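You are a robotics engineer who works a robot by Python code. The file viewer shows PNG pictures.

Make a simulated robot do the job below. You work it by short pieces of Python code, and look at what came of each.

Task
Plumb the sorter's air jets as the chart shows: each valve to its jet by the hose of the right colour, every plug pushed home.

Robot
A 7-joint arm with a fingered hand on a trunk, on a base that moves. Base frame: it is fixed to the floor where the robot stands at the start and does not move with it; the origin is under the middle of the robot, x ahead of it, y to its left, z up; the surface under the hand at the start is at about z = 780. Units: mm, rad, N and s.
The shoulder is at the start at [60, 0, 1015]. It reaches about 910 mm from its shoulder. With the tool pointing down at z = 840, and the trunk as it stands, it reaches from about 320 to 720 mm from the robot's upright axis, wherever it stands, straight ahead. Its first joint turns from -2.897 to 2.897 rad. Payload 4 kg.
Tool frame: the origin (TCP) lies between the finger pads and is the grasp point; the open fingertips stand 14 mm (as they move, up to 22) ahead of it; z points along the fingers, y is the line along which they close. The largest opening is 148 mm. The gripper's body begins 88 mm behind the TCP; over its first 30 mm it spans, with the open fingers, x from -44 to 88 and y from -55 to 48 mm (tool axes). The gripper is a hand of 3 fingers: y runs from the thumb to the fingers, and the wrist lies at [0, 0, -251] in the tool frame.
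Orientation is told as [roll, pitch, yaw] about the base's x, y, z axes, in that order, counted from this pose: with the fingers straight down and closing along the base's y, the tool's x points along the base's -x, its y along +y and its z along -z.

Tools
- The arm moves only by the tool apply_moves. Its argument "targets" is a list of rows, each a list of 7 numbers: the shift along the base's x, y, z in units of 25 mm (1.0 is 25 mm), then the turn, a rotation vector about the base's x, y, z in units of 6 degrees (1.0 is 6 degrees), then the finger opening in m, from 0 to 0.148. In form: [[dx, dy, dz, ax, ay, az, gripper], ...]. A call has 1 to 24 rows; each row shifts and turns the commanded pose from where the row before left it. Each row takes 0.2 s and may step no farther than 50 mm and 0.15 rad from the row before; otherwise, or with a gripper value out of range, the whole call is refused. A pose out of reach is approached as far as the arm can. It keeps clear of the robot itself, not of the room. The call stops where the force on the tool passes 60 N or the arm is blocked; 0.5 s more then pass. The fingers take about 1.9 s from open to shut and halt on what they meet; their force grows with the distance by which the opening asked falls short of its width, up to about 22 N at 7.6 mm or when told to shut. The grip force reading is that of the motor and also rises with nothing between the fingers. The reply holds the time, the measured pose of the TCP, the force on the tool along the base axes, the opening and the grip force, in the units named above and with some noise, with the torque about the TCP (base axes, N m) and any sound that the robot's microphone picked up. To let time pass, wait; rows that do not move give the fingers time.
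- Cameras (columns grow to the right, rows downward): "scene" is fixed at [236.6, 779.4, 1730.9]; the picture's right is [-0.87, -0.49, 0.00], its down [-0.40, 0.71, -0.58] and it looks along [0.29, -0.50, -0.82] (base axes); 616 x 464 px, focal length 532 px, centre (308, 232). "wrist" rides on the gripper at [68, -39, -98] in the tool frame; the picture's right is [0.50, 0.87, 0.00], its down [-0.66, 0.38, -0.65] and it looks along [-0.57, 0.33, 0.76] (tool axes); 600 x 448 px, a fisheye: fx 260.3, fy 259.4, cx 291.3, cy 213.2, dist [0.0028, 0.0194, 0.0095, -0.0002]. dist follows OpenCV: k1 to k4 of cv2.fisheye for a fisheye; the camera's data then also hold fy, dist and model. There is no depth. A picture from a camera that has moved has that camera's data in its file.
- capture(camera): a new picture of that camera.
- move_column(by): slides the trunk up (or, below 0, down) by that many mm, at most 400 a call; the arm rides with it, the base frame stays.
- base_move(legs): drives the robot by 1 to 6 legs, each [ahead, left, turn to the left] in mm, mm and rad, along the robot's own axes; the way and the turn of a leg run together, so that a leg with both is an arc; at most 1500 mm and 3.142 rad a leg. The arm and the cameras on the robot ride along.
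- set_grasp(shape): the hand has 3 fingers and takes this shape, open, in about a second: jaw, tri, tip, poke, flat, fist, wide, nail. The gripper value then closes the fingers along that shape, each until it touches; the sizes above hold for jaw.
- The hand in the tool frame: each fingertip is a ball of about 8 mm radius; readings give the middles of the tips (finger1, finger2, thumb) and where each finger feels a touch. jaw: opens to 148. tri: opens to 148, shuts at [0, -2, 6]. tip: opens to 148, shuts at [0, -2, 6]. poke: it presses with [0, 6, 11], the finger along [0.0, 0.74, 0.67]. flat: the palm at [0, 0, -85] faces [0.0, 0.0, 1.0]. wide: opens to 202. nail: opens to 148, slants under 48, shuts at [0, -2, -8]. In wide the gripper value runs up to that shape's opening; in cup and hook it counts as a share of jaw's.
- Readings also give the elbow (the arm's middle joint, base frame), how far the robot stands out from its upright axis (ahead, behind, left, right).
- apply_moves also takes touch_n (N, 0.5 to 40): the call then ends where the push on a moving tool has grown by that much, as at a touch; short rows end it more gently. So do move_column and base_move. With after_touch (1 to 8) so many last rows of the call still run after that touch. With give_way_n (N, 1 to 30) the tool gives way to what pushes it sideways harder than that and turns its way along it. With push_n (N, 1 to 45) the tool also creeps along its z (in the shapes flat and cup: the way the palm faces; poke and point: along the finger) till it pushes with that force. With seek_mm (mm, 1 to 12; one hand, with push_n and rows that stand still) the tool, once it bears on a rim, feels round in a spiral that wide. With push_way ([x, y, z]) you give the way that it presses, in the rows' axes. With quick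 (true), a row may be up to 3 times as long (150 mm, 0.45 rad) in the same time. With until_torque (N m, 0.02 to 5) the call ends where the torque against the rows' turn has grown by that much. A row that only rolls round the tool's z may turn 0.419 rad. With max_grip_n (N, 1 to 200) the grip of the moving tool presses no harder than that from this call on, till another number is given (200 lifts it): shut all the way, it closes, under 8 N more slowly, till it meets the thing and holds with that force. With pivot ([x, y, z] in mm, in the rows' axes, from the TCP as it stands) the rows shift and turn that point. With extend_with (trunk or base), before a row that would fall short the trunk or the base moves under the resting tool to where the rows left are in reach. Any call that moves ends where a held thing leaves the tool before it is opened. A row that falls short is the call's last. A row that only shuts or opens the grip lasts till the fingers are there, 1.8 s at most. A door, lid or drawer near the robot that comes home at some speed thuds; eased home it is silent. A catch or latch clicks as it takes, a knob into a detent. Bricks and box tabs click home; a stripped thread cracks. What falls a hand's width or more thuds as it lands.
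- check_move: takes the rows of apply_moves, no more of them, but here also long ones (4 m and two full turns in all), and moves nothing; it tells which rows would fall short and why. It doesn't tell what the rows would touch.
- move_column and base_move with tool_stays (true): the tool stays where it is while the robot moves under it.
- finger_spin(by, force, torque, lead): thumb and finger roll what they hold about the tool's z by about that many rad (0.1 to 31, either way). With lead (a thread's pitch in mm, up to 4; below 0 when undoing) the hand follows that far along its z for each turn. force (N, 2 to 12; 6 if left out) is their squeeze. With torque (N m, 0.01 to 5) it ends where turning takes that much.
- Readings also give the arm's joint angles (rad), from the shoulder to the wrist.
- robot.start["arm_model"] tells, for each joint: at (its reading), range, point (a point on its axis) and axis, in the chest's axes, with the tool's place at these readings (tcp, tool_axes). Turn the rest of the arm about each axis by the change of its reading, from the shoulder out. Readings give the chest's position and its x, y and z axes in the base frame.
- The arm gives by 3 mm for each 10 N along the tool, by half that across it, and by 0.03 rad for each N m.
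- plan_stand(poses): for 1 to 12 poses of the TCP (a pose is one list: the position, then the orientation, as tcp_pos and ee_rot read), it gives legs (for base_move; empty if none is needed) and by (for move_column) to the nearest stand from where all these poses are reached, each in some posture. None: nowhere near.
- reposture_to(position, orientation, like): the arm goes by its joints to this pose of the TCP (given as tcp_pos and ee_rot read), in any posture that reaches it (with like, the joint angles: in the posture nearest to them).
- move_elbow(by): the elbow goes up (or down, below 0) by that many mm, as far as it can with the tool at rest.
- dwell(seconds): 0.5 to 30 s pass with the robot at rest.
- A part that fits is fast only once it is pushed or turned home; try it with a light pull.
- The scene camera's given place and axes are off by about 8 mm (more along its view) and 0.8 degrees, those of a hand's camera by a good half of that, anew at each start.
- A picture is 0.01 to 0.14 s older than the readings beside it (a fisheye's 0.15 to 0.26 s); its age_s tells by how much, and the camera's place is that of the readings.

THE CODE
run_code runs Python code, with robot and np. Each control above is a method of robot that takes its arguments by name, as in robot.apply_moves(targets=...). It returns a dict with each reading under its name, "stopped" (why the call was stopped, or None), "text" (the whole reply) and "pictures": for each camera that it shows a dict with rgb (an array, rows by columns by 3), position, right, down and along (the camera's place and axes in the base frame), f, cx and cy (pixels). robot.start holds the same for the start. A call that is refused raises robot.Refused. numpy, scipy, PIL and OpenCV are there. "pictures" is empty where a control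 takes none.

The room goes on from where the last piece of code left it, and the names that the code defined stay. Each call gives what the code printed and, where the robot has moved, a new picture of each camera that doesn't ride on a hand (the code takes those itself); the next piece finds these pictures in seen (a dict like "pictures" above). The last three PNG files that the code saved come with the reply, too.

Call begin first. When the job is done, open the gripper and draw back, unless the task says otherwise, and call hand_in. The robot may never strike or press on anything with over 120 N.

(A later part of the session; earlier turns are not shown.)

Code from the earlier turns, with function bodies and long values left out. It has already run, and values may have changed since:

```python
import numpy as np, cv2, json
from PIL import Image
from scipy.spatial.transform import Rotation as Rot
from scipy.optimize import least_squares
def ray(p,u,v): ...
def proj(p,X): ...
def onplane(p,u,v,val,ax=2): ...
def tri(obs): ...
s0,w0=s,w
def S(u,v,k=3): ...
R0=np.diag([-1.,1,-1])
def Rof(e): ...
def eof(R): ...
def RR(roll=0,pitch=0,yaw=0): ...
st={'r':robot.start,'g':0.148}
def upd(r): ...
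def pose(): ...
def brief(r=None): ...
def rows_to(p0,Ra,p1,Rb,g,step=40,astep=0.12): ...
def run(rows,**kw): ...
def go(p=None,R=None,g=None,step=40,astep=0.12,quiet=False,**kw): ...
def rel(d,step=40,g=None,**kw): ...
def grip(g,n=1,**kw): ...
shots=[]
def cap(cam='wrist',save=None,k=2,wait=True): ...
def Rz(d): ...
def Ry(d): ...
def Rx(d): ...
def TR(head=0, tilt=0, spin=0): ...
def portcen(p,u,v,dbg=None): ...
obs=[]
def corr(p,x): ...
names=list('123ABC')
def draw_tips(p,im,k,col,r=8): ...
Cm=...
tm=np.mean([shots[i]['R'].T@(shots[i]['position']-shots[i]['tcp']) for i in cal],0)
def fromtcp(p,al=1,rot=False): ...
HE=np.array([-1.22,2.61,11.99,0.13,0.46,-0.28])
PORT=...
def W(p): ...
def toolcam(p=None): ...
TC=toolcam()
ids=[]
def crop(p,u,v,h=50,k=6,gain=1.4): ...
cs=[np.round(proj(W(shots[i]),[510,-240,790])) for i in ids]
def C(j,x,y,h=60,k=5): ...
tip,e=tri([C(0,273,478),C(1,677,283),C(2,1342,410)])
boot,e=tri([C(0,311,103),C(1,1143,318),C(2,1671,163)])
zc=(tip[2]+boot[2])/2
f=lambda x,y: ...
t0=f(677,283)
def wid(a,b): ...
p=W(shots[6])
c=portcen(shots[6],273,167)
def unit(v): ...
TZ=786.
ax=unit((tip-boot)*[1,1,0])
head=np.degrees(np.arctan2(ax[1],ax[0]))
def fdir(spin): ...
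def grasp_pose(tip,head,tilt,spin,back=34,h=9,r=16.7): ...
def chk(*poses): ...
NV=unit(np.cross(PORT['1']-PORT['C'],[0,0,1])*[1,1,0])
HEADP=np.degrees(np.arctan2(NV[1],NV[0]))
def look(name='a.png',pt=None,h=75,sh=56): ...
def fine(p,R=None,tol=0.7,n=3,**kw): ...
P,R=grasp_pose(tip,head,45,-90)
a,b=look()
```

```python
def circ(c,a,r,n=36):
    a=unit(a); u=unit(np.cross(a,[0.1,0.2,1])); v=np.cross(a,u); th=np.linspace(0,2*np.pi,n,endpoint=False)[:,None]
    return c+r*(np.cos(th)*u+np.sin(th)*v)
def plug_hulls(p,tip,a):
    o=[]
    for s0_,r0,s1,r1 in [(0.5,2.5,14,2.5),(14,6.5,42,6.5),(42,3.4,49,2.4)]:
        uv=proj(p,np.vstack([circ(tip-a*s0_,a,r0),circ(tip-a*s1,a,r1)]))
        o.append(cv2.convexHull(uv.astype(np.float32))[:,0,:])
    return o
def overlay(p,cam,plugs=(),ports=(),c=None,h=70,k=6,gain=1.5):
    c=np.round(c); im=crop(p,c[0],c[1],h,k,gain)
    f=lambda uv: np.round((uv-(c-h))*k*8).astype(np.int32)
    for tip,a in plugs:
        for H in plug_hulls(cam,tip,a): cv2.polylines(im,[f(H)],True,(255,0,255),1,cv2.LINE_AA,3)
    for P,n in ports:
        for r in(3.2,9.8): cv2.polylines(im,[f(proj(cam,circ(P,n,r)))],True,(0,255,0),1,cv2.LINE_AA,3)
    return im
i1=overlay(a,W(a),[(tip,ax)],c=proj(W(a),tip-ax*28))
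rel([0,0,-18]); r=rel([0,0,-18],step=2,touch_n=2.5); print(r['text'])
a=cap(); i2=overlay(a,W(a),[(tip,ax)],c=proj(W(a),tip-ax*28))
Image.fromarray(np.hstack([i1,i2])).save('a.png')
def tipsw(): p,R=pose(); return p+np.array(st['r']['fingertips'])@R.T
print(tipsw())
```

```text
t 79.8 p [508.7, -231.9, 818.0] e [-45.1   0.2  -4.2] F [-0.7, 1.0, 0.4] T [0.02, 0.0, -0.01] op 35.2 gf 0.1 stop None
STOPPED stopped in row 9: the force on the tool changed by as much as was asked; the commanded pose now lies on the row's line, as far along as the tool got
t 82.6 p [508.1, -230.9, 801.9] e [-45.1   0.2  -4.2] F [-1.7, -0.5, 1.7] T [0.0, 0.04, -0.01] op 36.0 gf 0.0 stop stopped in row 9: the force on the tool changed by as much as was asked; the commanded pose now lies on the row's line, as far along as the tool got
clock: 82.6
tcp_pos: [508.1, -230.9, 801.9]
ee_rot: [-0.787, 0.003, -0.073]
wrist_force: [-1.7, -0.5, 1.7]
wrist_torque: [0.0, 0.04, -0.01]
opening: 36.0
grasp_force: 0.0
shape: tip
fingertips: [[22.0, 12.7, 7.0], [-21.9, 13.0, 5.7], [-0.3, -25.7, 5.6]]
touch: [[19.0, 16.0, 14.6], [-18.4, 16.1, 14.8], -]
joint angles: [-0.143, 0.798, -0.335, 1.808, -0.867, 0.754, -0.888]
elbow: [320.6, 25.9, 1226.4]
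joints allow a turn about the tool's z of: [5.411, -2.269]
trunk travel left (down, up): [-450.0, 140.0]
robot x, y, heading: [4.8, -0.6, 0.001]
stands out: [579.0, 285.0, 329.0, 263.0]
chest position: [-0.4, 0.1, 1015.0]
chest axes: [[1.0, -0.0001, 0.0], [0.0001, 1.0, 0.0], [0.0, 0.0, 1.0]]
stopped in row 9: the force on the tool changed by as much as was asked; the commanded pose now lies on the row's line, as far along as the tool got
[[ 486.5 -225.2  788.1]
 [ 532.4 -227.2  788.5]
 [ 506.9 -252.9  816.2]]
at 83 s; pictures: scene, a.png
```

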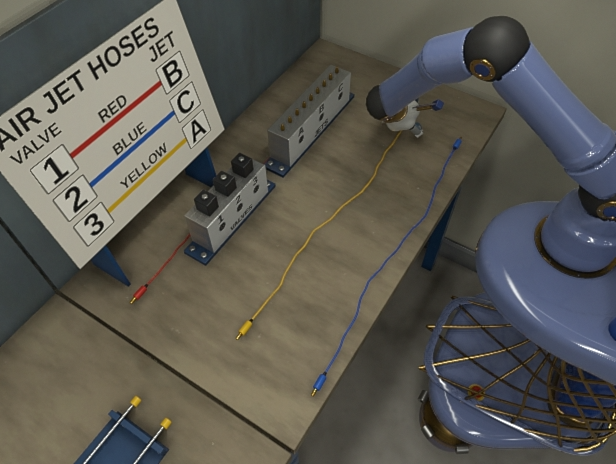

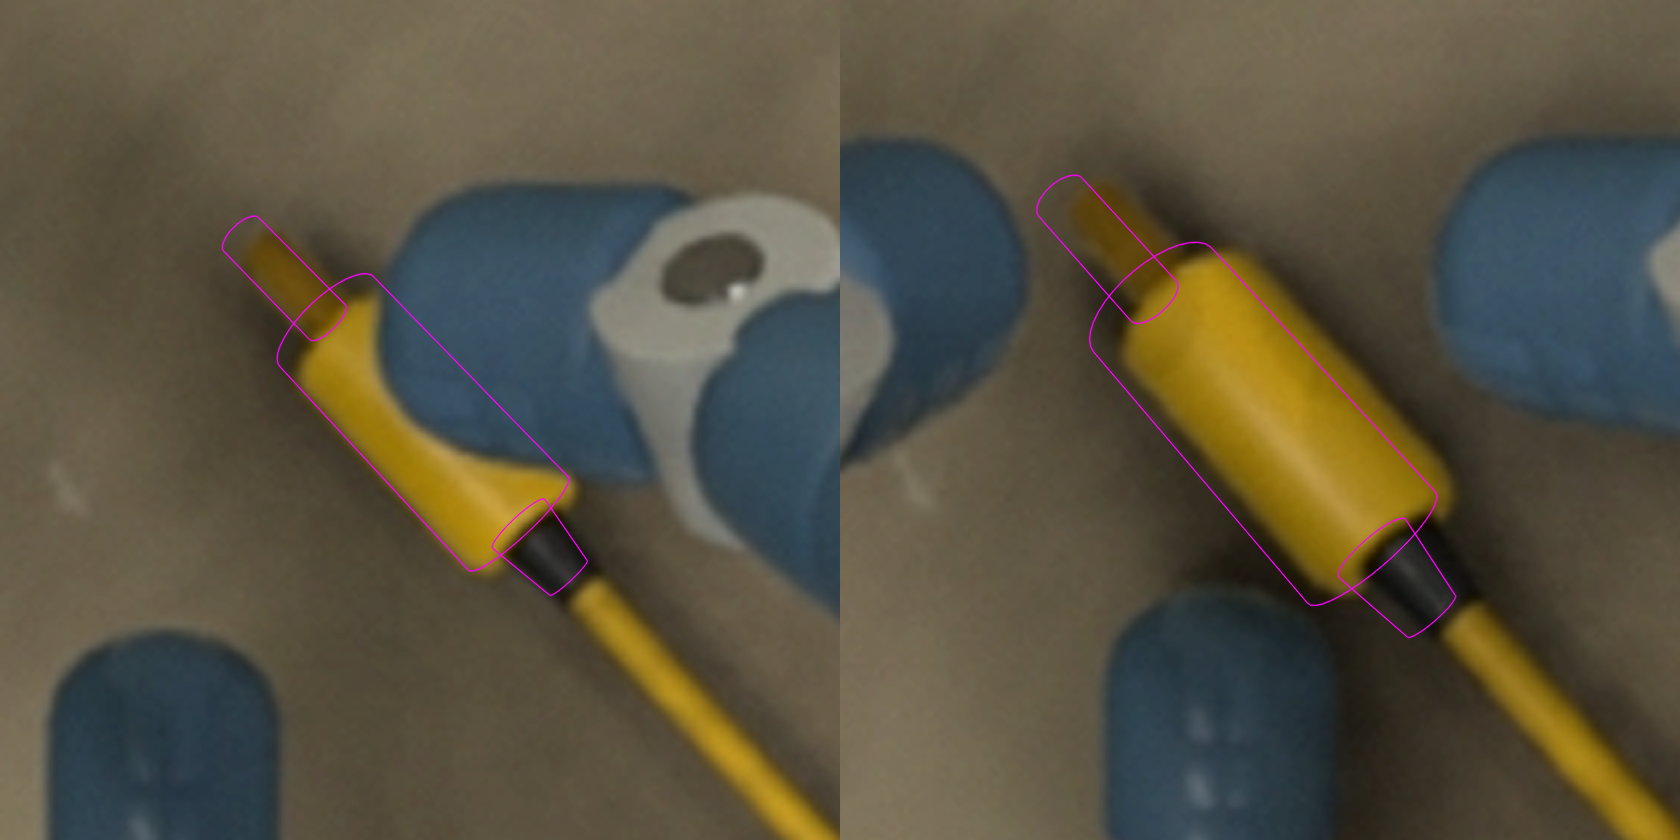

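```python
TZ=780.3
obs2=list(obs)
for i,(u,v) in [(17,(368,352))]:
    c=portcen(shots[i],u,v); print(c[:5]); obs2.append((i,'C',c[0],c[1]))
for j,(t_,b_) in enumerate([((273,478),(311,103)),((677,283),(1143,318)),((1342,410),(1671,163))]):
    obs2.append((ids[j],'tip',*C(j,*t_)[1:])); obs2.append((ids[j],'boot',*C(j,*b_)[1:]))
for i,t_,b_,sp in [(19,(257,247),(587,587),(68,490)),(21,(1092-840,200),(1460-840,615),(916-840,480))]:
    c=np.round(proj(W(shots[i]),tip-ax*28))-70
    obs2+= [(i,'tip',*(c+np.array(t_)/6)),(i,'boot',*(c+np.array(b_)/6))]
    print(i,onplane(W(shots[i]),*(c+np.array(sp)/6),783))
    obs2.append((i,'sp1',*(c+np.array(sp)/6)))
def speck(p,u,v,h=4):
    g=cv2.GaussianBlur(cv2.cvtColor(p['rgb'],cv2.COLOR_RGB2GRAY).astype(np.float32),(0,0),1.0)
    u,v=int(round(u)),int(round(v)); w=g[v-h:v+h+1,u-h:u+h+1]; w0=np.median(g[v-9:v+10,u-9:u+10]); pk=w.max()-w0
    w=np.clip(w-w0-pk*.5,0,None); yy,xx=np.mgrid[-h:h+1,-h:h+1]
    return u+(w*xx).sum()/w.sum(),v+(w*yy).sum()/w.sum(),pk
X1=onplane(W(shots[19]),*speck(shots[19],130+440/3,60+408/3)[:2],784); X2=onplane(W(shots[19]),*speck(shots[19],130+486/3,60+68/3)[:2],784); print(X1,X2)
for i in [5,6,16,17,18,19,21]:
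    print(i,proj(W(shots[i]),X1),proj(W(shots[i]),X2))
ims=[cv2.convertScaleAbs(shots[i]['rgb'],alpha=1.5) for i in [5,6,16,17,18,21]]
for im,i in zip(ims,[5,6,16,17,18,21]):
    for X in(X1,X2): cv2.circle(im,tuple(int(x) for x in proj(W(shots[i]),X)),10,(255,0,0),1)
Image.fromarray(np.vstack([np.hstack(ims[:3]),np.hstack(ims[3:])])).save('m.png')
```

```text
(367.92920049031574, 352.31127039591473, 19.251270294189453, 20.871044158935547, 0.9993872707509476)
19 [ 550.9 -270.3  783. ]
21 [ 549.2 -270.3  783. ]
[ 550.5 -269.4  784. ] [ 476.5 -305.4  784. ]
5 [100.7  50.4] [ 27.8 -12.1]
6 [126.4  -6. ] [  30.7 -103.3]
16 [351.2 181.8] [246.4 220. ]
17 [252.  195.5] [175.7  84.9]
18 [295.9 217.2] [181.5 186.7]
19 [276.4 196.3] [291.3  82.3]
21 [239.5 204.6] [253.5  73.1]
at 83 s; pictures: m.png
```

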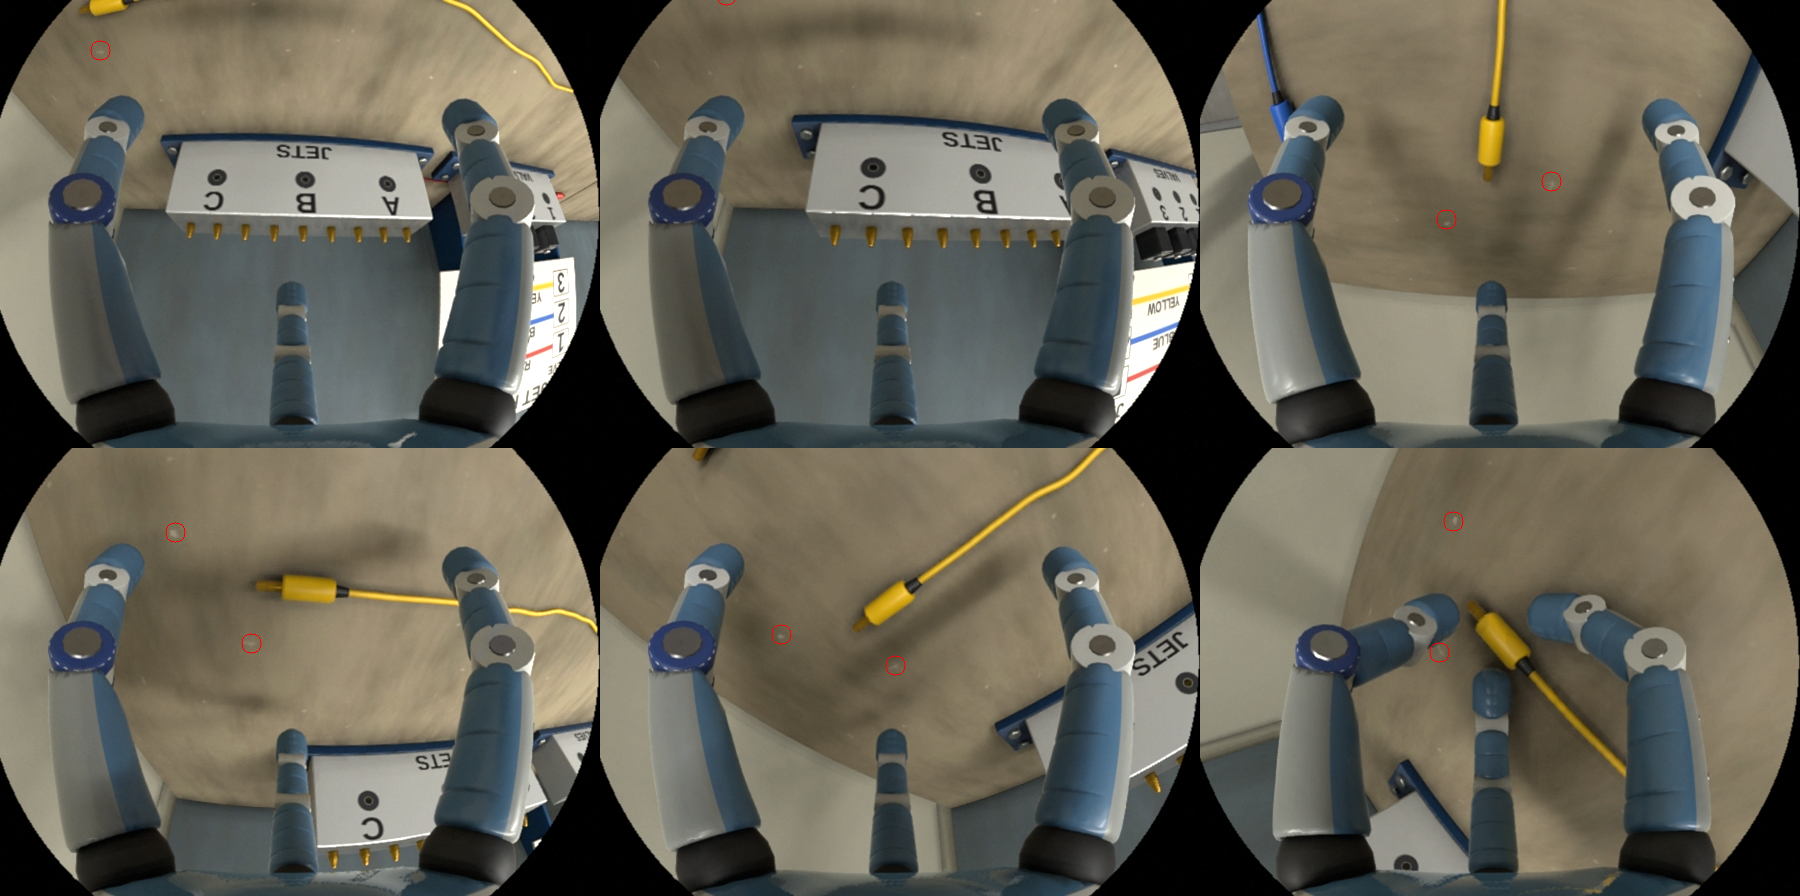

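```python
obs2=[o for o in obs2 if o[1]!='sp1']
for i in [5,16,17,18,19,21]:
    for n,X in(('sp1',X1),('sp2',X2)):
        u,v=proj(W(shots[i]),X)
        if v<10: continue
        u,v,pk=speck(shots[i],u,v); u,v,pk=speck(shots[i],u,v); obs2.append((i,n,u,v))
c=portcen(shots[21],205,418); print(c and c[:5]); obs2.append((21,'C',c[0],c[1]))
def BA(obs2,zc=True,al=.5):
    sh=sorted({o[0] for o in obs2}); nm=names+['tip','boot','sp1','sp2']
    X0=np.array([PORT[n] for n in names]+[tip,boot,X1,X2]); npnt=len(nm)
    sg=dict(tip=1.,boot=.6,sp1=.5,sp2=.5)
    def res(z):
        x=z[:6];P=z[6:6+3*npnt].reshape(-1,3);D=z[6+3*npnt:].reshape(-1,6);o=[]
        cams={i:corr(fromtcp(shots[i],al),x+d) for i,d in zip(sh,D)}
        for i,n,u,v in obs2: o+=list((proj(cams[i],P[nm.index(n)])-[u,v])/sg.get(n,.2))
        e=[(P[6:8,2]-TZ-6.8)/.7,(P[8:,2]-TZ)/.7] if zc else []
        return np.concatenate([o,x[:3]/8,x[3:]/0.6,(D/[.8,.8,.8,.12,.12,.12]).ravel()]+e)
    sol=least_squares(res,np.r_[HE,X0.ravel(),np.zeros(6*len(sh))],loss='soft_l1',f_scale=2)
    P=sol.x[6:6+3*npnt].reshape(-1,3); print('HE',sol.x[:6].round(2).tolist(),'cost',sol.cost,'cam',corr({**TC,'position':tm,'right':Cm[:,0],'down':Cm[:,1],'along':Cm[:,2]},sol.x[:6])['position'])
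    print(dict(zip(nm,P)),np.linalg.norm(P[6]-P[7])); print('sd',np.sqrt(np.diag(np.linalg.inv(sol.jac.T@sol.jac)))[:6].round(2).tolist(),'pose rms',sol.x[6+3*npnt:].reshape(-1,6).std(0).round(2).tolist())
    return sol.x[:6],dict(zip(nm,P))
h1,Pa=BA(obs2,False); h2,Pb=BA(obs2,True)
```

```text
(205.63983408610025, 414.96727498372394, 15.929667154947916, 25.532086690266926, 0.9315919154497704)
HE [-1.44, 0.74, 10.81, -0.15, 0.42, -0.29] cost 17.468138552249734 cam [ 61.  -37.2 -89.9]
{'1': array([706.4, 303.6, 842.8]), '2': array([702.9, 243.8, 842.9]), '3': array([699.4, 184. , 842.9]), 'A': array([689. ,   4.3, 843. ]), 'B': array([683.9, -85.6, 843. ]), 'C': array([ 678.5, -175.5,  843.1]), 'tip': array([ 506.7, -263.9,  788.6]), 'boot': array([ 510.1, -213.8,  788.7]), 'sp1': array([ 551.1, -271.1,  781.8]), 'sp2': array([ 475.4, -307.9,  782.4])} 50.188101514230844
sd [0.52, 0.65, 0.68, 0.12, 0.11, 0.08] pose rms [0.41, 0.38, 0.5, 0.04, 0.04, 0.04]
HE [-1.43, 0.37, 11.09, -0.16, 0.45, -0.29] cost 18.289831379974444 cam [ 61.1 -37.2 -89.5]
{'1': array([706.3, 303.8, 842.5]), '2': array([702.9, 244. , 842.6]), '3': array([699.5, 184.2, 842.5]), 'A': array([689.2,   4.5, 842.5]), 'B': array([684.1, -85.4, 842.4]), 'C': array([ 678.9, -175.4,  842.4]), 'tip': array([ 507. , -264.4,  787.1]), 'boot': array([ 510.4, -213.9,  787.2]), 'sp1': array([ 551.7, -271.7,  780.4]), 'sp2': array([ 475.5, -309.1,  780.5])} 50.57149835270496
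sd [0.52, 0.57, 0.64, 0.11, 0.1, 0.08] pose rms [0.45, 0.4, 0.5, 0.05, 0.04, 0.04]
at 83 s; pictures: none, as the robot has not moved
```

```python
HE=h2; PORT={n:Pb[n] for n in names}; tip=Pb['tip']; boot=Pb['boot']; TC=toolcam()
NV=unit(np.cross(PORT['1']-PORT['C'],[0,0,1])*[1,1,0]); HEADP=np.degrees(np.arctan2(NV[1],NV[0])); LV=np.cross([0,0,1],NV)
LP,LB,RB=14.5,29.0,6.7
def plug_hulls(p,tip,a):
    o=[]
    for s0_,r0,s1,r1 in [(0.5,2.6,LP,2.6),(LP,RB,LP+LB,RB),(LP+LB,3.5,LP+LB+7,2.5)]:
        uv=proj(p,np.vstack([circ(tip-a*s0_,a,r0),circ(tip-a*s1,a,r1)]))
        o.append(cv2.convexHull(uv.astype(np.float32))[:,0,:])
    return o
r=grip(0.0,max_grip_n=10); r=grip(0.0,n=3); print(r.get('touch')); 
a=cap(); Image.fromarray(overlay(a,W(a),[(tip,ax)],c=proj(W(a),tip-ax*28),h=80)).save('a.png')
```

```text
t 85.0 p [508.3, -230.6, 801.6] e [-45.1   0.2  -4.1] F [0.9, 0.3, -0.2] T [-0.01, -0.01, 0.0] op 5.2 gf 10.1 stop None
  tips [[9.8, 2.8, 5.1], [-10.7, 3.8, 4.3], [-0.3, -3.5, 2.5]]
t 85.7 p [508.3, -230.7, 801.6] e [-45.1   0.2  -4.1] F [0.9, 0.5, 0.3] T [-0.02, -0.02, 0.0] op 5.2 gf 10.3 stop None
  tips [[9.8, 2.8, 5.1], [-10.7, 3.8, 4.3], [-0.3, -3.5, 2.5]]
[[5.3, 5.0, 10.2], [-5.5, 4.8, 9.4], None]
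at 86 s; pictures: scene, a.png
```

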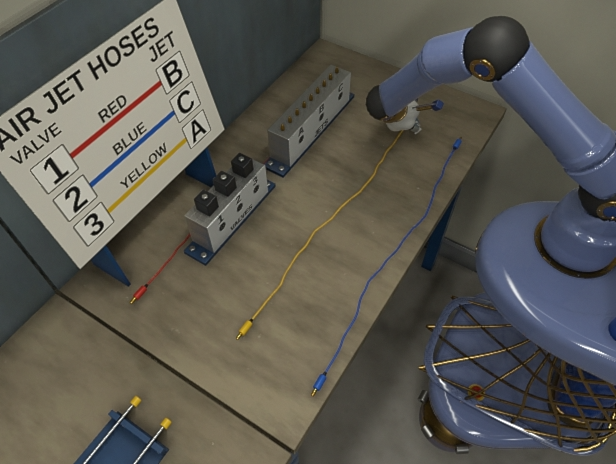

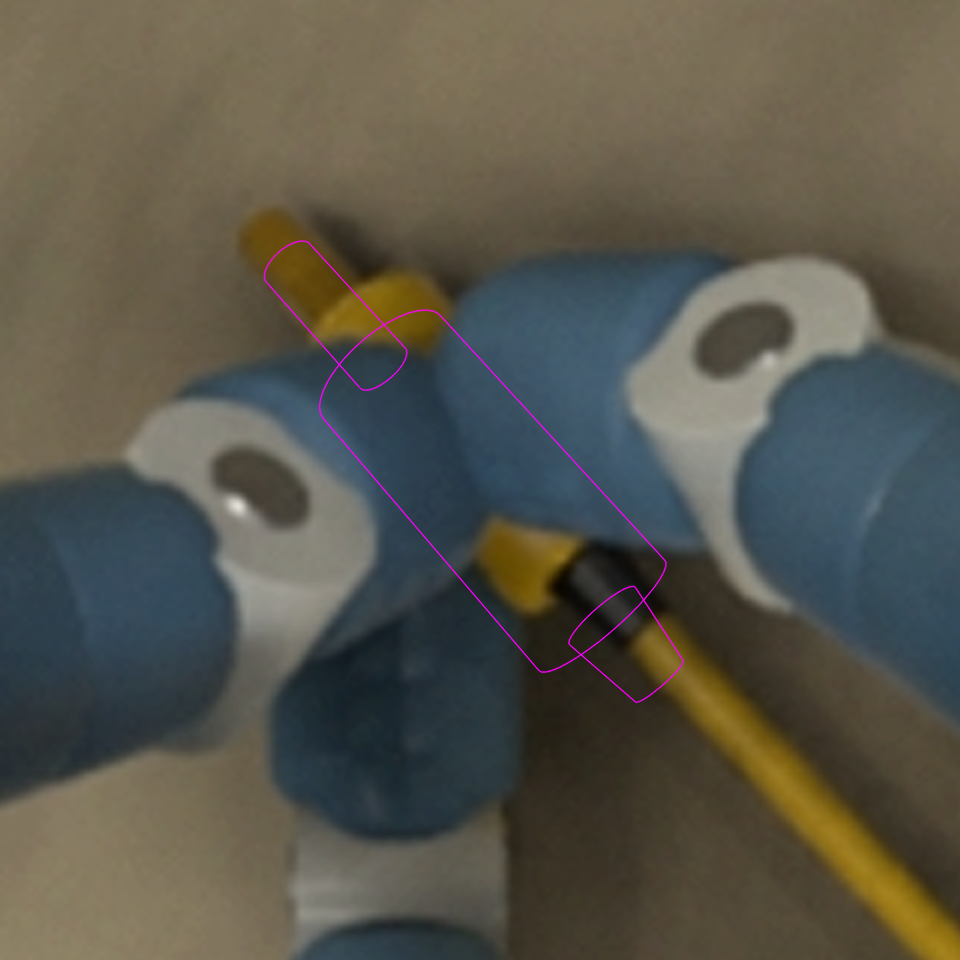

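```python
def info():
    r=st['r']; print('  tips',r['fingertips'],'touch',r.get('touch'),'\n  tipsw',tipsw().round(1).tolist())
r=grip(0.022,n=3); a=cap(); i1=overlay(a,W(a),[(tip+ax*5,ax)],c=proj(W(a),tip-ax*28),h=70)
rel(ax*3); r=rel([0,0,-8],step=1,touch_n=3); info()
a=cap(); i2=overlay(a,W(a),[(tip+ax*5,ax)],c=proj(W(a),tip-ax*28),h=70)
Image.fromarray(np.hstack([i1,i2])).save('a.png')
```

```text
t 87.6 p [508.3, -230.7, 801.6] e [-45.    0.1  -4.2] F [-0.1, -0.7, 0.7] T [-0.01, 0.01, 0.0] op 22.3 gf 0.1 stop None
  tips [[17.1, 9.8, 6.0], [-15.7, 9.1, 5.7], [-0.4, -19.5, 6.1]]
t 88.9 p [507.9, -233.6, 801.1] e [-45.1   0.1  -4.1] F [0.9, 0.0, -0.8] T [0.0, 0.01, 0.03] op 22.3 gf 0.2 stop None
STOPPED stopped in row 5: the force on the tool changed by as much as was asked; the commanded pose now lies on the row's line, as far along as the tool got
t 90.5 p [508.4, -232.6, 799.8] e [-45.    0.1  -4.3] F [-0.1, 0.4, 1.5] T [0.0, 0.0, -0.01] op 20.9 gf 0.2 stop stopped in row 5: the force on the tool changed by as much as was asked; the commanded pose now lies on the row's line, as far along as the tool got
  tips [[15.9, 8.0, 6.1], [-16.2, 8.7, 5.7], [-0.4, -19.5, 6.1]] touch [[12.1, 11.9, 15.3], [-12.7, 12.0, 14.5], None] 
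  tipsw [[492.6, -230.1, 789.9], [524.7, -231.7, 789.6], [507.5, -250.7, 809.3]]
at 91 s; pictures: scene, a.png
```

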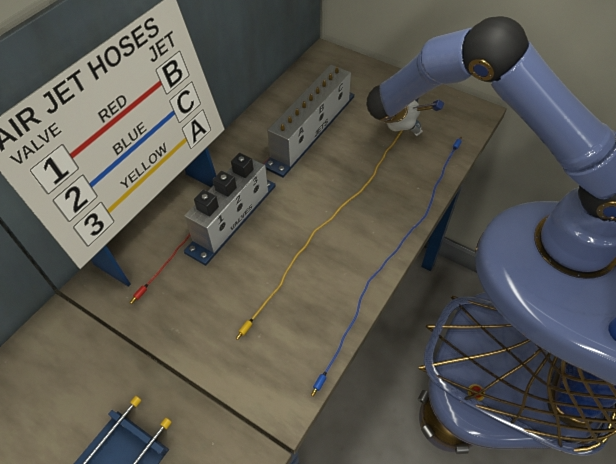

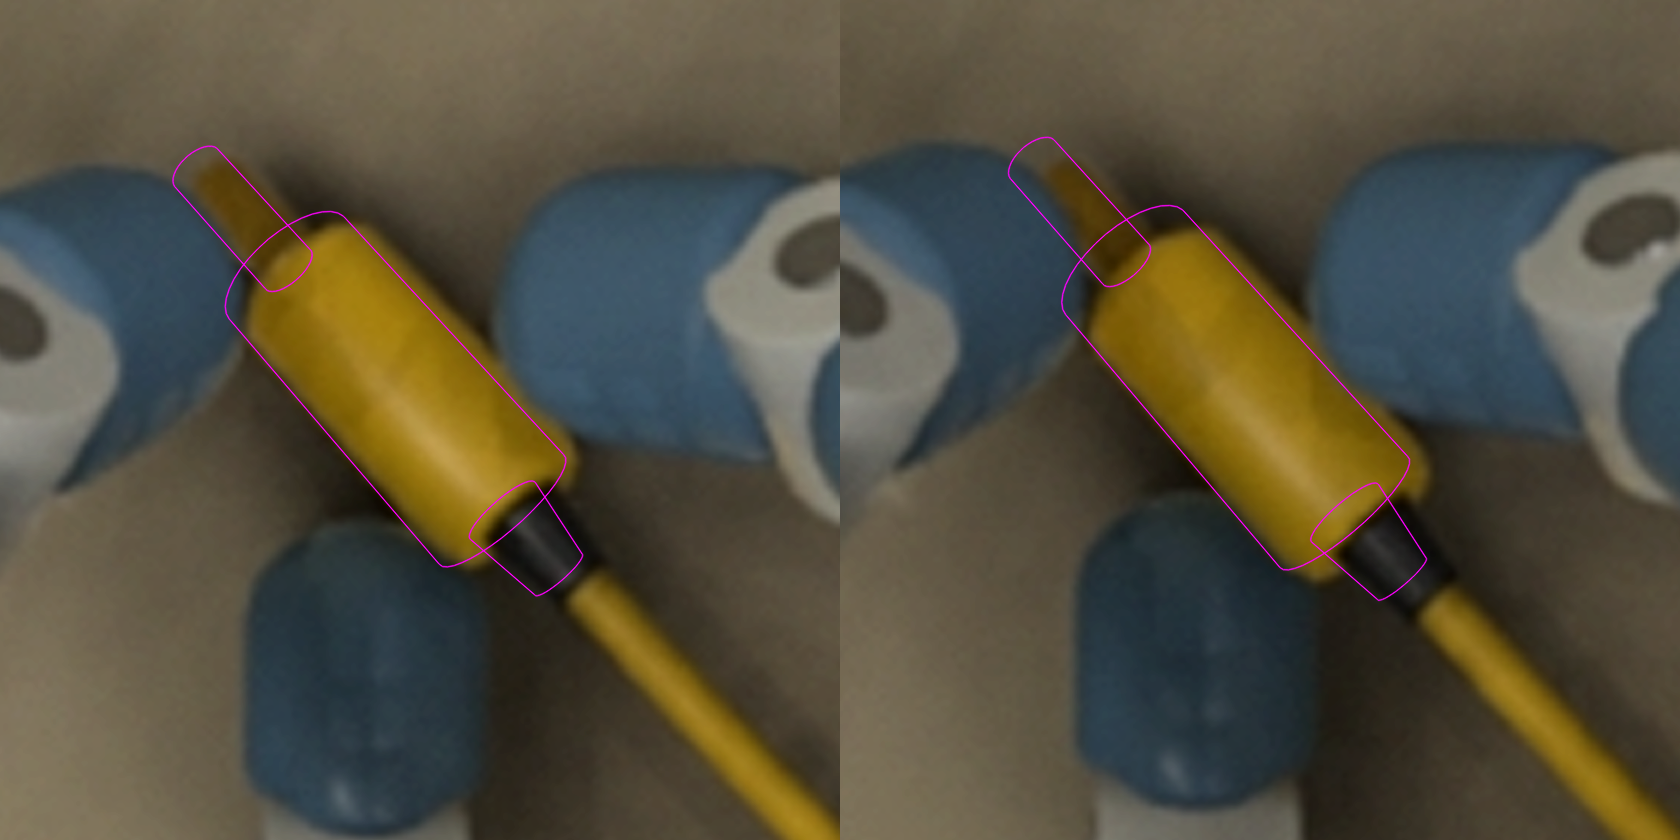

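```python
r=grip(0.016,n=3); info()
r=grip(0.016,n=4,push_n=5,push_way=[0,0,-1]); info()
r=grip(0.0,n=1,max_grip_n=12); r=grip(0.0,n=3); info()
a=cap(); Image.fromarray(overlay(a,W(a),[(tip+ax*4,ax)],c=proj(W(a),tip-ax*28),h=80)).save('a.png')
```

```text
STOPPED stopped in row 3: the held thing left the tool; the commanded pose is now the measured one
t 92.7 p [508.6, -232.8, 799.7] e [-45.    0.1  -4.3] F [0.5, -0.6, 2.1] T [-0.03, 0.03, 0.0] op 15.4 gf 0.1 stop stopped in row 3: the held thing left the tool; the commanded pose is now the measured one
  tips [[14.6, 8.3, 6.4], [-13.8, 8.6, 6.0], [0.5, -15.4, 6.4]]
  tips [[14.6, 8.3, 6.4], [-13.8, 8.6, 6.0], [0.5, -15.4, 6.4]] touch [[7.8, 10.5, 11.0], [-9.3, 9.8, 12.4], None] 
  tipsw [[494.1, -230.4, 789.3], [522.5, -232.0, 789.3], [507.0, -248.1, 806.1]]
t 94.0 p [508.0, -231.9, 796.9] e [-45.2   0.1  -4.1] F [-0.1, 0.6, 4.7] T [0.02, 0.04, 0.0] op 15.5 gf 0.0 stop None
  tips [[14.8, 7.1, 6.1], [-14.2, 7.0, 6.3], [0.5, -15.4, 6.4]]
  tips [[14.8, 7.1, 6.1], [-14.2, 7.0, 6.3], [0.5, -15.4, 6.4]] touch [[10.3, 10.1, 14.7], [-9.1, 9.1, 12.4], None] 
  tipsw [[493.3, -230.2, 787.6], [522.2, -232.5, 787.5], [506.4, -247.2, 803.3]]
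t 95.5 p [508.7, -233.3, 796.7] e [-45.2   0.1  -4.1] F [0.4, -1.2, 4.0] T [-0.06, 0.06, 0.01] op 10.2 gf 9.6 stop None
  tips [[11.6, 6.5, 5.4], [-12.7, 6.0, 4.4], [0.3, -9.1, 4.6]]
t 96.3 p [508.2, -233.8, 797.1] e [-45.2   0.1  -4.1] F [0.1, -1.5, 4.6] T [-0.06, 0.03, -0.02] op 9.3 gf 12.1 stop None
  tips [[11.2, 3.2, 4.2], [-11.3, 5.2, 3.5], [0.0, -6.9, 3.8]]
  tips [[11.2, 3.2, 4.2], [-11.3, 5.2, 3.5], [0.0, -6.9, 3.8]] touch [[6.7, 3.5, 6.5], [-5.9, 6.2, 5.5], [1.2, -4.0, 8.9]] 
  tipsw [[497.0, -233.7, 791.9], [519.5, -233.4, 790.9], [507.7, -241.3, 799.3]]
at 97 s; pictures: scene, a.png
```

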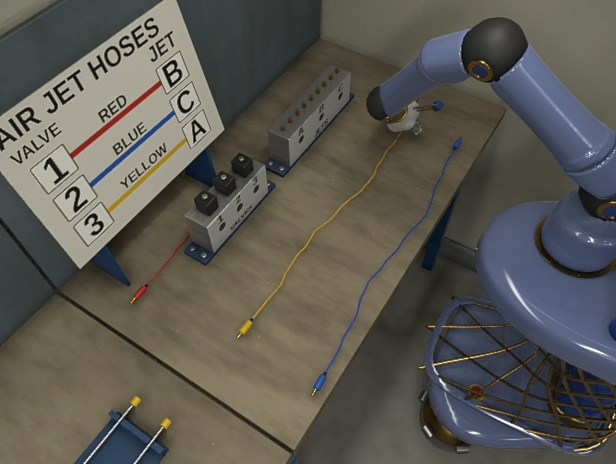

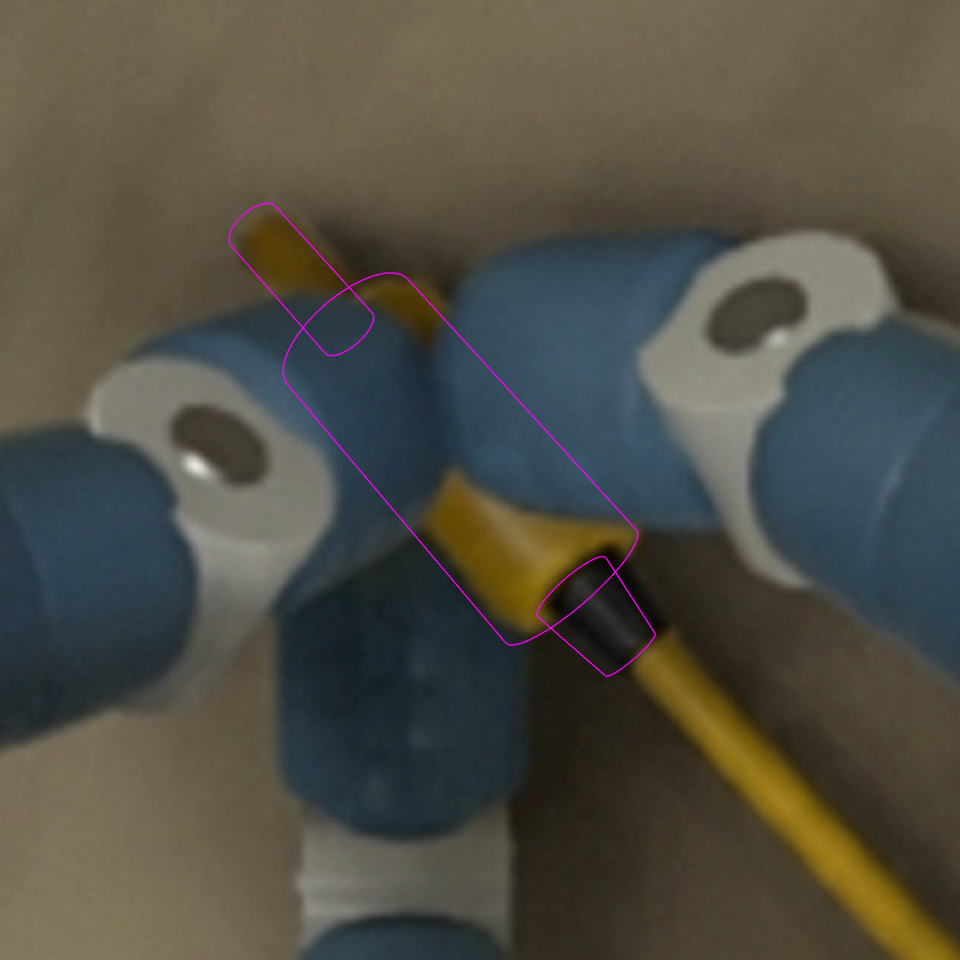

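```python
ims=[]
for dz in [5,7,20]:
    rel([0,0,dz],step=2.5); info(); a=cap(); ims.append(crop(a,290,185,h=75,k=4,gain=1.6))
Image.fromarray(np.hstack(ims)).save('a.png')
```

```text
t 97.7 p [508.0, -233.3, 801.2] e [-45.1   0.1  -4.1] F [0.6, -0.6, 0.1] T [0.02, 0.0, -0.01] op 9.3 gf 12.4 stop None
  tips [[10.1, 4.5, 4.2], [-11.3, 5.2, 3.5], [-0.2, -4.1, 3.1]] touch [[5.7, 6.4, 5.7], [-5.8, 6.2, 7.6], [1.1, 0.0, 6.1]] 
  tipsw [[497.9, -232.4, 795.1], [519.3, -232.9, 795.0], [507.8, -238.4, 801.9]]
t 99.3 p [507.2, -233.7, 808.4] e [-45.1   0.2  -4.2] F [0.0, 0.5, 0.4] T [-0.03, 0.01, -0.01] op 8.9 gf 11.5 stop None
  tips [[10.1, 4.5, 4.2], [-11.3, 5.2, 3.5], [-0.2, -4.1, 3.1]] touch [[4.8, 7.0, 9.2], [-6.8, 7.4, 10.0], [0.8, -0.2, 5.6]] 
  tipsw [[497.1, -232.8, 802.3], [518.5, -233.3, 802.2], [507.0, -238.8, 809.1]]
t 101.6 p [507.5, -234.1, 828.2] e [-45.1   0.2  -4.2] F [0.0, -0.7, -0.2] T [-0.01, 0.0, 0.04] op 9.4 gf 11.9 stop None
  tips [[9.8, 4.4, 4.2], [-11.2, 2.5, 3.5], [0.3, -4.4, 2.3]] touch [[6.1, 3.2, 9.0], [-7.8, 3.6, 9.1], None] 
  tipsw [[497.7, -233.3, 822.1], [518.6, -235.6, 823.9], [506.9, -238.8, 829.7]]
at 102 s; pictures: scene, a.png
```

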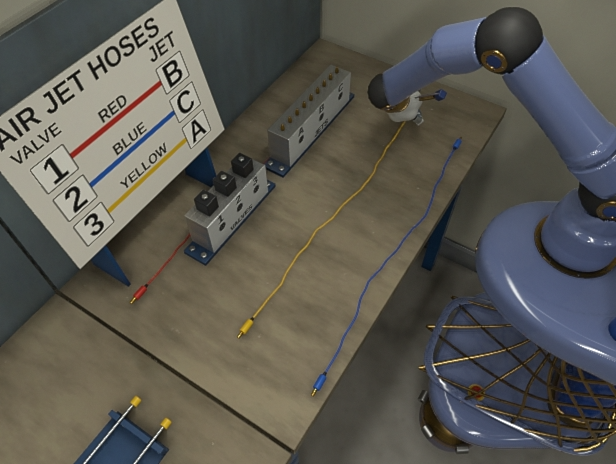

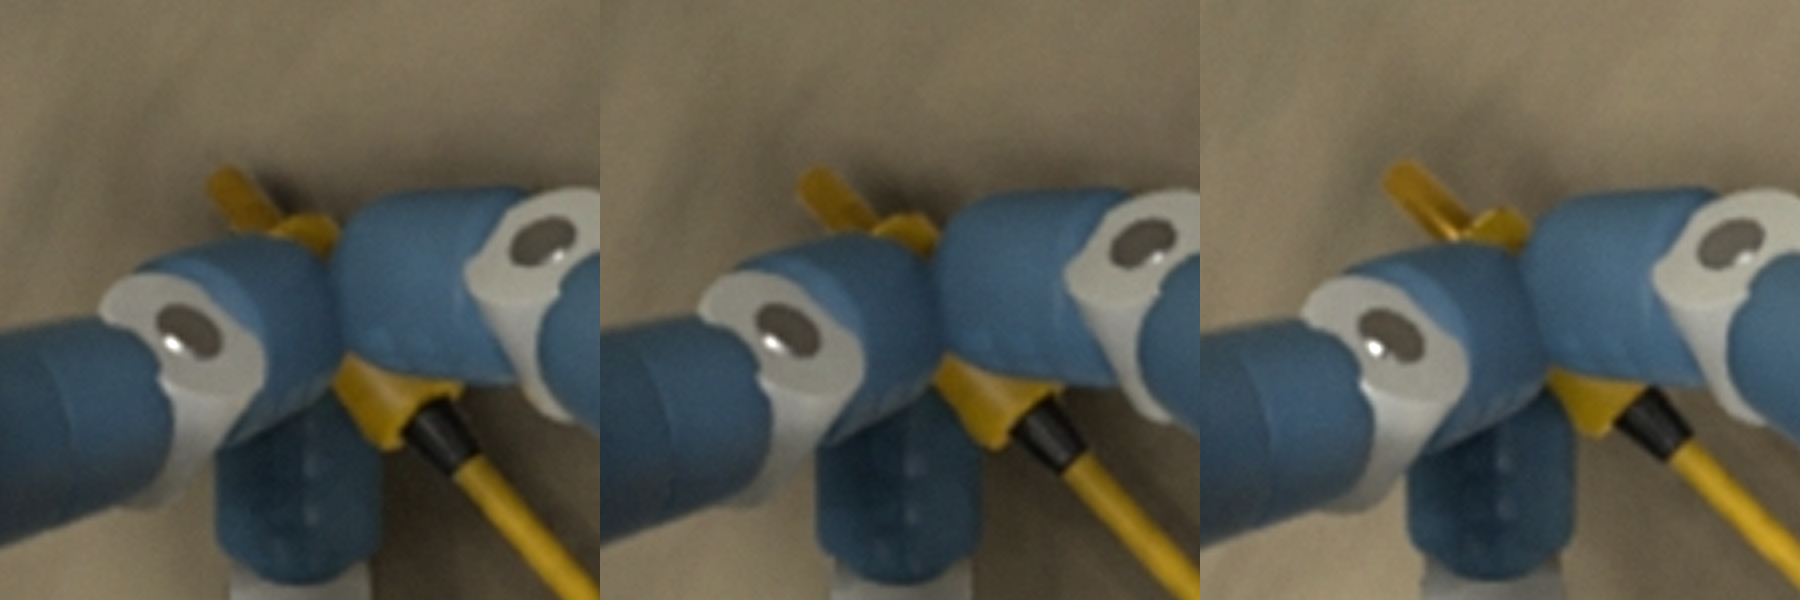

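```python
# scene camera calibration
sob=[]
for n,(u,v) in dict(zip('123ABC',[(667,680),(718,621),(768,567),(903,417),(964,350),(1021,288)])).items():
    u,v=S(u,v); g=cv2.cvtColor(s0['rgb'],cv2.COLOR_RGB2GRAY).astype(np.float32)
    k=8;h=6;M=np.array([[1/k,0,u-h],[0,1/k,v-h]],np.float32)
    c=cv2.warpAffine(g,M,(2*h*k,2*h*k),flags=cv2.INTER_CUBIC|cv2.WARP_INVERSE_MAP)
    m=(c<(np.percentile(c,75)+c.min())/2).astype(np.uint8); m=cv2.morphologyEx(m,cv2.MORPH_OPEN,np.ones((9,9),np.uint8)); nl,lab,stt,cen=cv2.connectedComponentsWithStats(m)
    j=1+np.argmin(np.linalg.norm(cen[1:]-h*k,axis=1)); sob.append((PORT[n],cen[j]/k+[u-h,v-h],.2))
sob.append((boot,np.array(S(1221,374)),.5)); sob.append((X1*0+Pb['sp1'],np.array(S(1162,325)),.5)); sob.append((Pb['sp2'],np.array(S(1294,328)),.5))
def rs(x): return np.r_[np.concatenate([(proj(corr(s0,x),X)-uv)/sg for X,uv,sg in sob]),x[:3]/[8,8,14],x[3:]/.8]
so=least_squares(rs,np.zeros(6),loss='soft_l1'); SE=so.x; print(SE.round(2).tolist(),so.fun.round(1))
SC=corr(s0,SE)
a=cap(); Image.fromarray(crop(a,285,180,h=75,k=8,gain=1.7)).save('a.png')
t_=onplane(TC,290-75+(1400-1200)/4,185-75+172/4,-0.7,0); b_=onplane(TC,290-75+(1680-1200)/4,185-75+448/4,-0.7,0)
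print(t_,b_,np.linalg.norm(t_-b_),np.degrees(np.arctan2(-(t_-b_)[1],(t_-b_)[2])))
```

```text
[6.18, 3.25, -2.07, 0.06, -0.13, 0.42] [ 0.2  0.2  0.2 -0.1  0.1  0.1 -0.3  0.  -0.3 -0.4 -0.1 -0.6 -3.6  1.5 23.4  0.6  0.4  0.6  0.8  0.4 -0.1  0.1 -0.2  0.5]
[ -0.7 -16.5  32.3] [-0.7 23.7  0.9] 51.0028632523 52.07120217329856
at 103 s; pictures: scene, a.png
```

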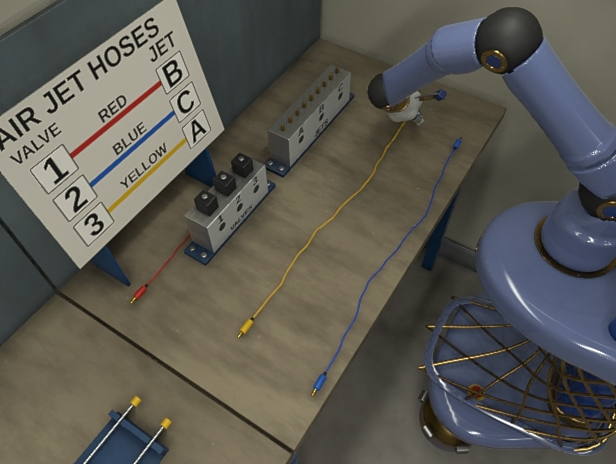

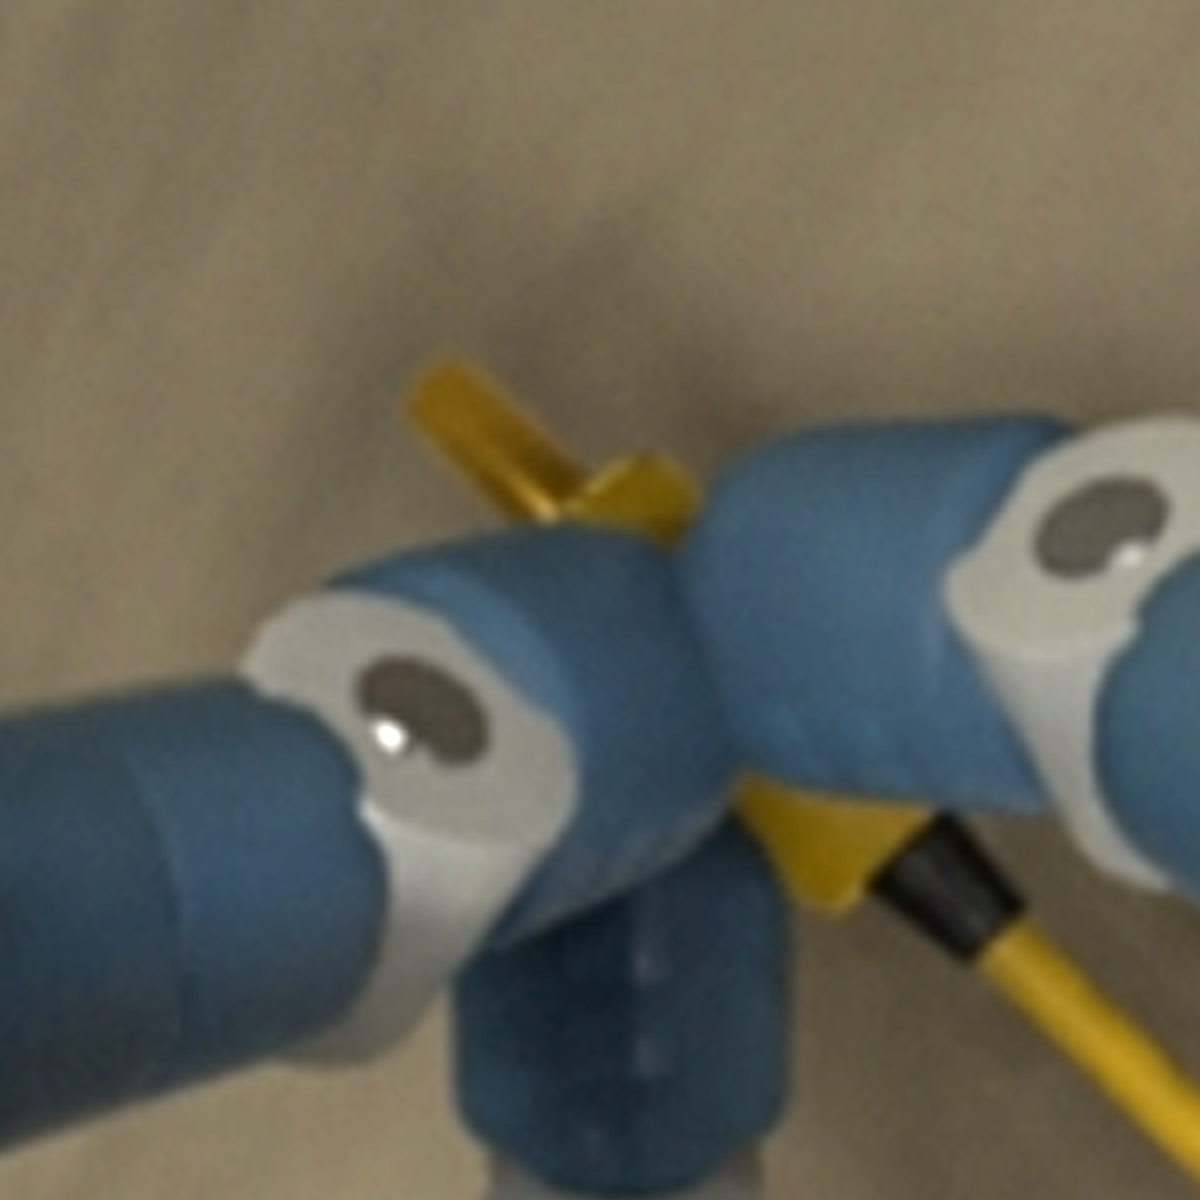

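```python
ims=[]
rel([0,0,-18],step=3); info(); a=cap(); ims.append(crop(a,290,185,h=75,k=4,gain=1.6))
grip(0.0,n=5,max_grip_n=22); info(); a=cap(); ims.append(crop(a,290,185,h=75,k=4,gain=1.6))
upd(robot.dwell(seconds=3)); info(); a=cap(); ims.append(crop(a,290,185,h=75,k=4,gain=1.6))
Image.fromarray(np.hstack(ims)).save('a.png'); print(st['r']['text'])
```

```text
t 104.3 p [507.8, -233.7, 810.8] e [-45.1   0.2  -4.2] F [0.5, -1.6, -0.6] T [0.01, -0.04, -0.02] op 9.3 gf 11.9 stop None
  tips [[9.8, 4.4, 4.2], [-10.1, 3.3, 3.5], [0.3, -4.4, 2.3]] touch [[5.7, 4.6, 9.1], [-5.7, 3.2, 9.4], None] 
  tipsw [[498.0, -232.9, 804.7], [517.8, -234.6, 806.0], [507.2, -238.4, 812.3]]
t 105.8 p [507.8, -233.6, 810.5] e [-45.1   0.2  -4.2] F [0.0, 0.1, 0.7] T [0.0, -0.02, -0.01] op 8.9 gf 22.0 stop None
  tips [[8.9, 2.8, 3.6], [-10.1, 3.3, 3.5], [0.4, -1.3, 1.1]]
  tips [[8.9, 2.8, 3.6], [-10.1, 3.3, 3.5], [0.4, -1.3, 1.1]] touch [[6.3, 4.6, 8.9], [-6.4, 3.5, 8.8], None] 
  tipsw [[498.9, -233.5, 806.0], [517.8, -234.5, 805.7], [507.3, -235.3, 810.6]]
  tips [[8.9, 2.8, 3.6], [-10.1, 3.3, 3.5], [0.4, -1.3, 1.1]] touch [[5.6, 4.5, 8.8], [-6.3, 3.4, 8.8], None] 
  tipsw [[498.9, -233.5, 806.0], [517.8, -234.5, 805.7], [507.3, -235.3, 810.6]]
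clock: 109.8
tcp_pos: [507.8, -233.6, 810.5]
ee_rot: [-0.787, 0.003, -0.073]
wrist_force: [0.3, 0.4, 0.3]
mean force: [0.24, -0.08, -0.25]
wrist_torque: [0.0, -0.01, 0.02]
opening: 8.9
grasp_force: 21.4
shape: tip
fingertips: [[8.9, 2.8, 3.6], [-10.1, 3.3, 3.5], [0.4, -1.3, 1.1]]
touch: [[6.1, 3.9, 9.5], [-6.2, 3.9, 8.7], -]
joint angles: [-0.134, 0.778, -0.333, 1.81, -0.866, 0.763, -0.908]
elbow: [320.4, 23.2, 1230.2]
trunk travel left (down, up): [-450.0, 140.0]
robot x, y, heading: [4.8, -0.6, 0.001]
stands out: [579.0, 285.0, 329.0, 261.0]
chest position: [-0.3, 0.1, 1015.0]
chest axes: [[1.0, 0.0, -0.0001], [0.0, 1.0, 0.0], [0.0001, 0.0, 1.0]]
at 110 s; pictures: scene, a.png
```

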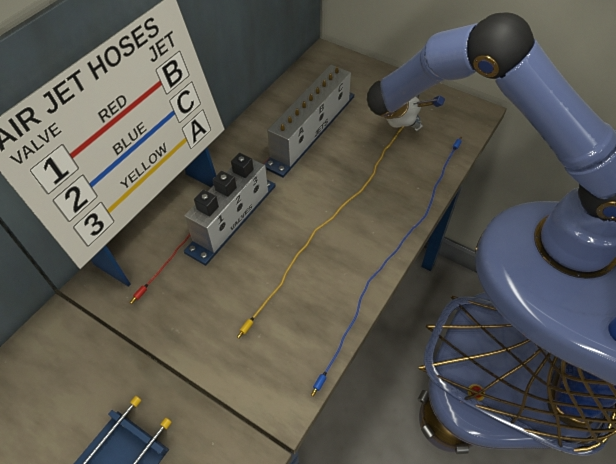

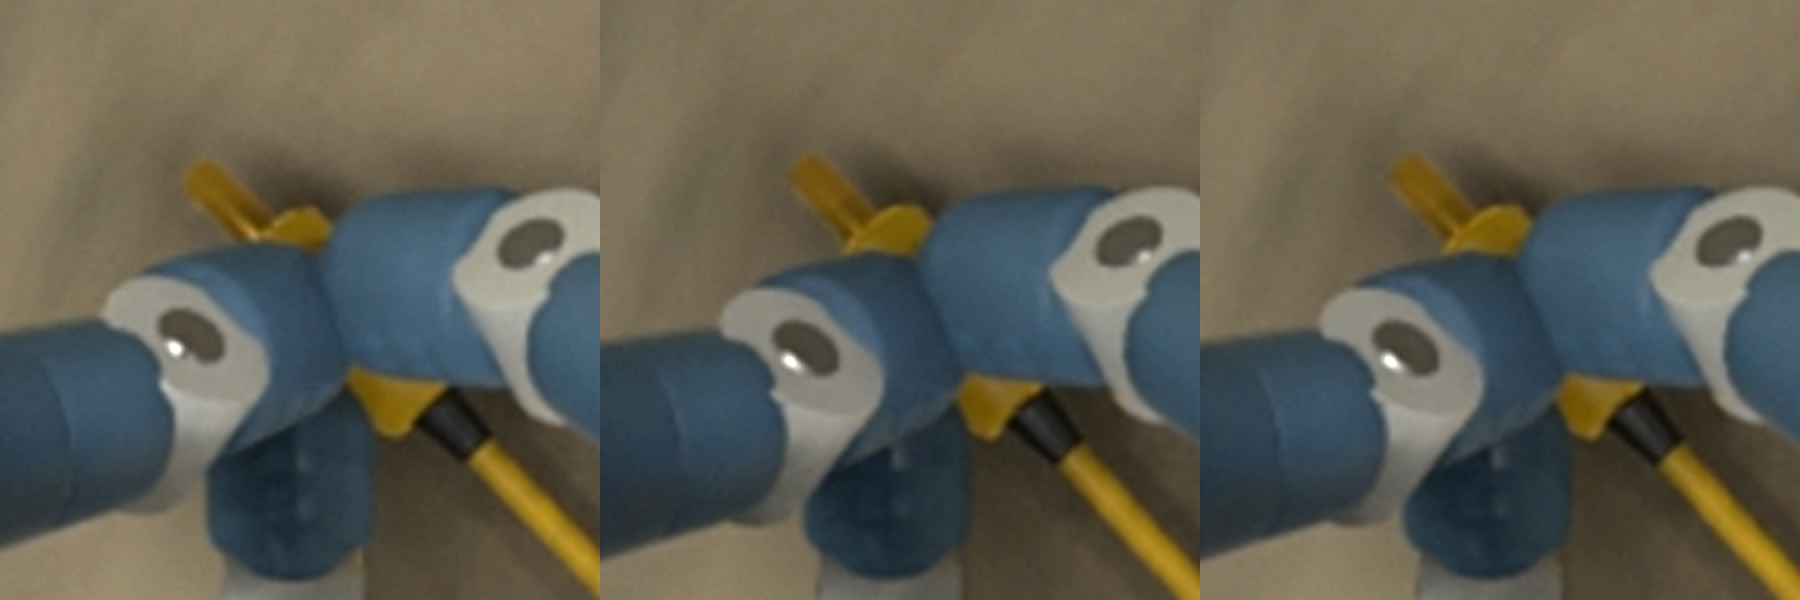

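```python
rel([0,0,50],step=10)
go([570,-130,870],TR(-50,45,-90),step=15,astep=0.06); info()
go([600,8,855],TR(HEADP,45,-90),step=15,astep=0.06); info()
a,b=look()
```

```text
t 111.2 p [508.0, -232.0, 859.9] e [-44.9   0.1  -4.1] F [0.9, -0.1, 0.2] T [0.0, 0.01, 0.01] op 8.9 gf 21.8 stop None
STOPPED stopped in row 4: the held thing left the tool; the commanded pose is now the measured one
t 112.4 p [518.9, -213.2, 862.1] e [-45.1   0.2   4.4] F [-0.2, -0.7, -0.5] T [0.02, 0.01, -0.02] op 0.0 gf 0.2 stop stopped in row 4: the held thing left the tool; the commanded pose is now the measured one
  tips [[9.5, 5.0, 6.7], [-10.8, 3.8, 7.7], [0.4, -3.6, 6.2]] touch None 
  tipsw [[509.5, -215.2, 853.9], [529.9, -215.1, 853.9], [519.0, -220.1, 860.3]]
t 117.7 p [600.8, 7.0, 854.6] e [-45.1   0.2  86.5] F [0.3, 1.1, -0.4] T [0.01, 0.02, -0.01] op 0.0 gf 21.7 stop None
  tips [[6.3, 5.3, 5.2], [-7.3, 4.7, 6.3], [0.0, -2.1, 4.9]] touch None 
  tipsw [[600.4, 0.7, 847.2], [602.4, 14.2, 846.8], [605.7, 6.7, 852.6]]
shots 33 34
at 118 s; pictures: scene, a.png
```

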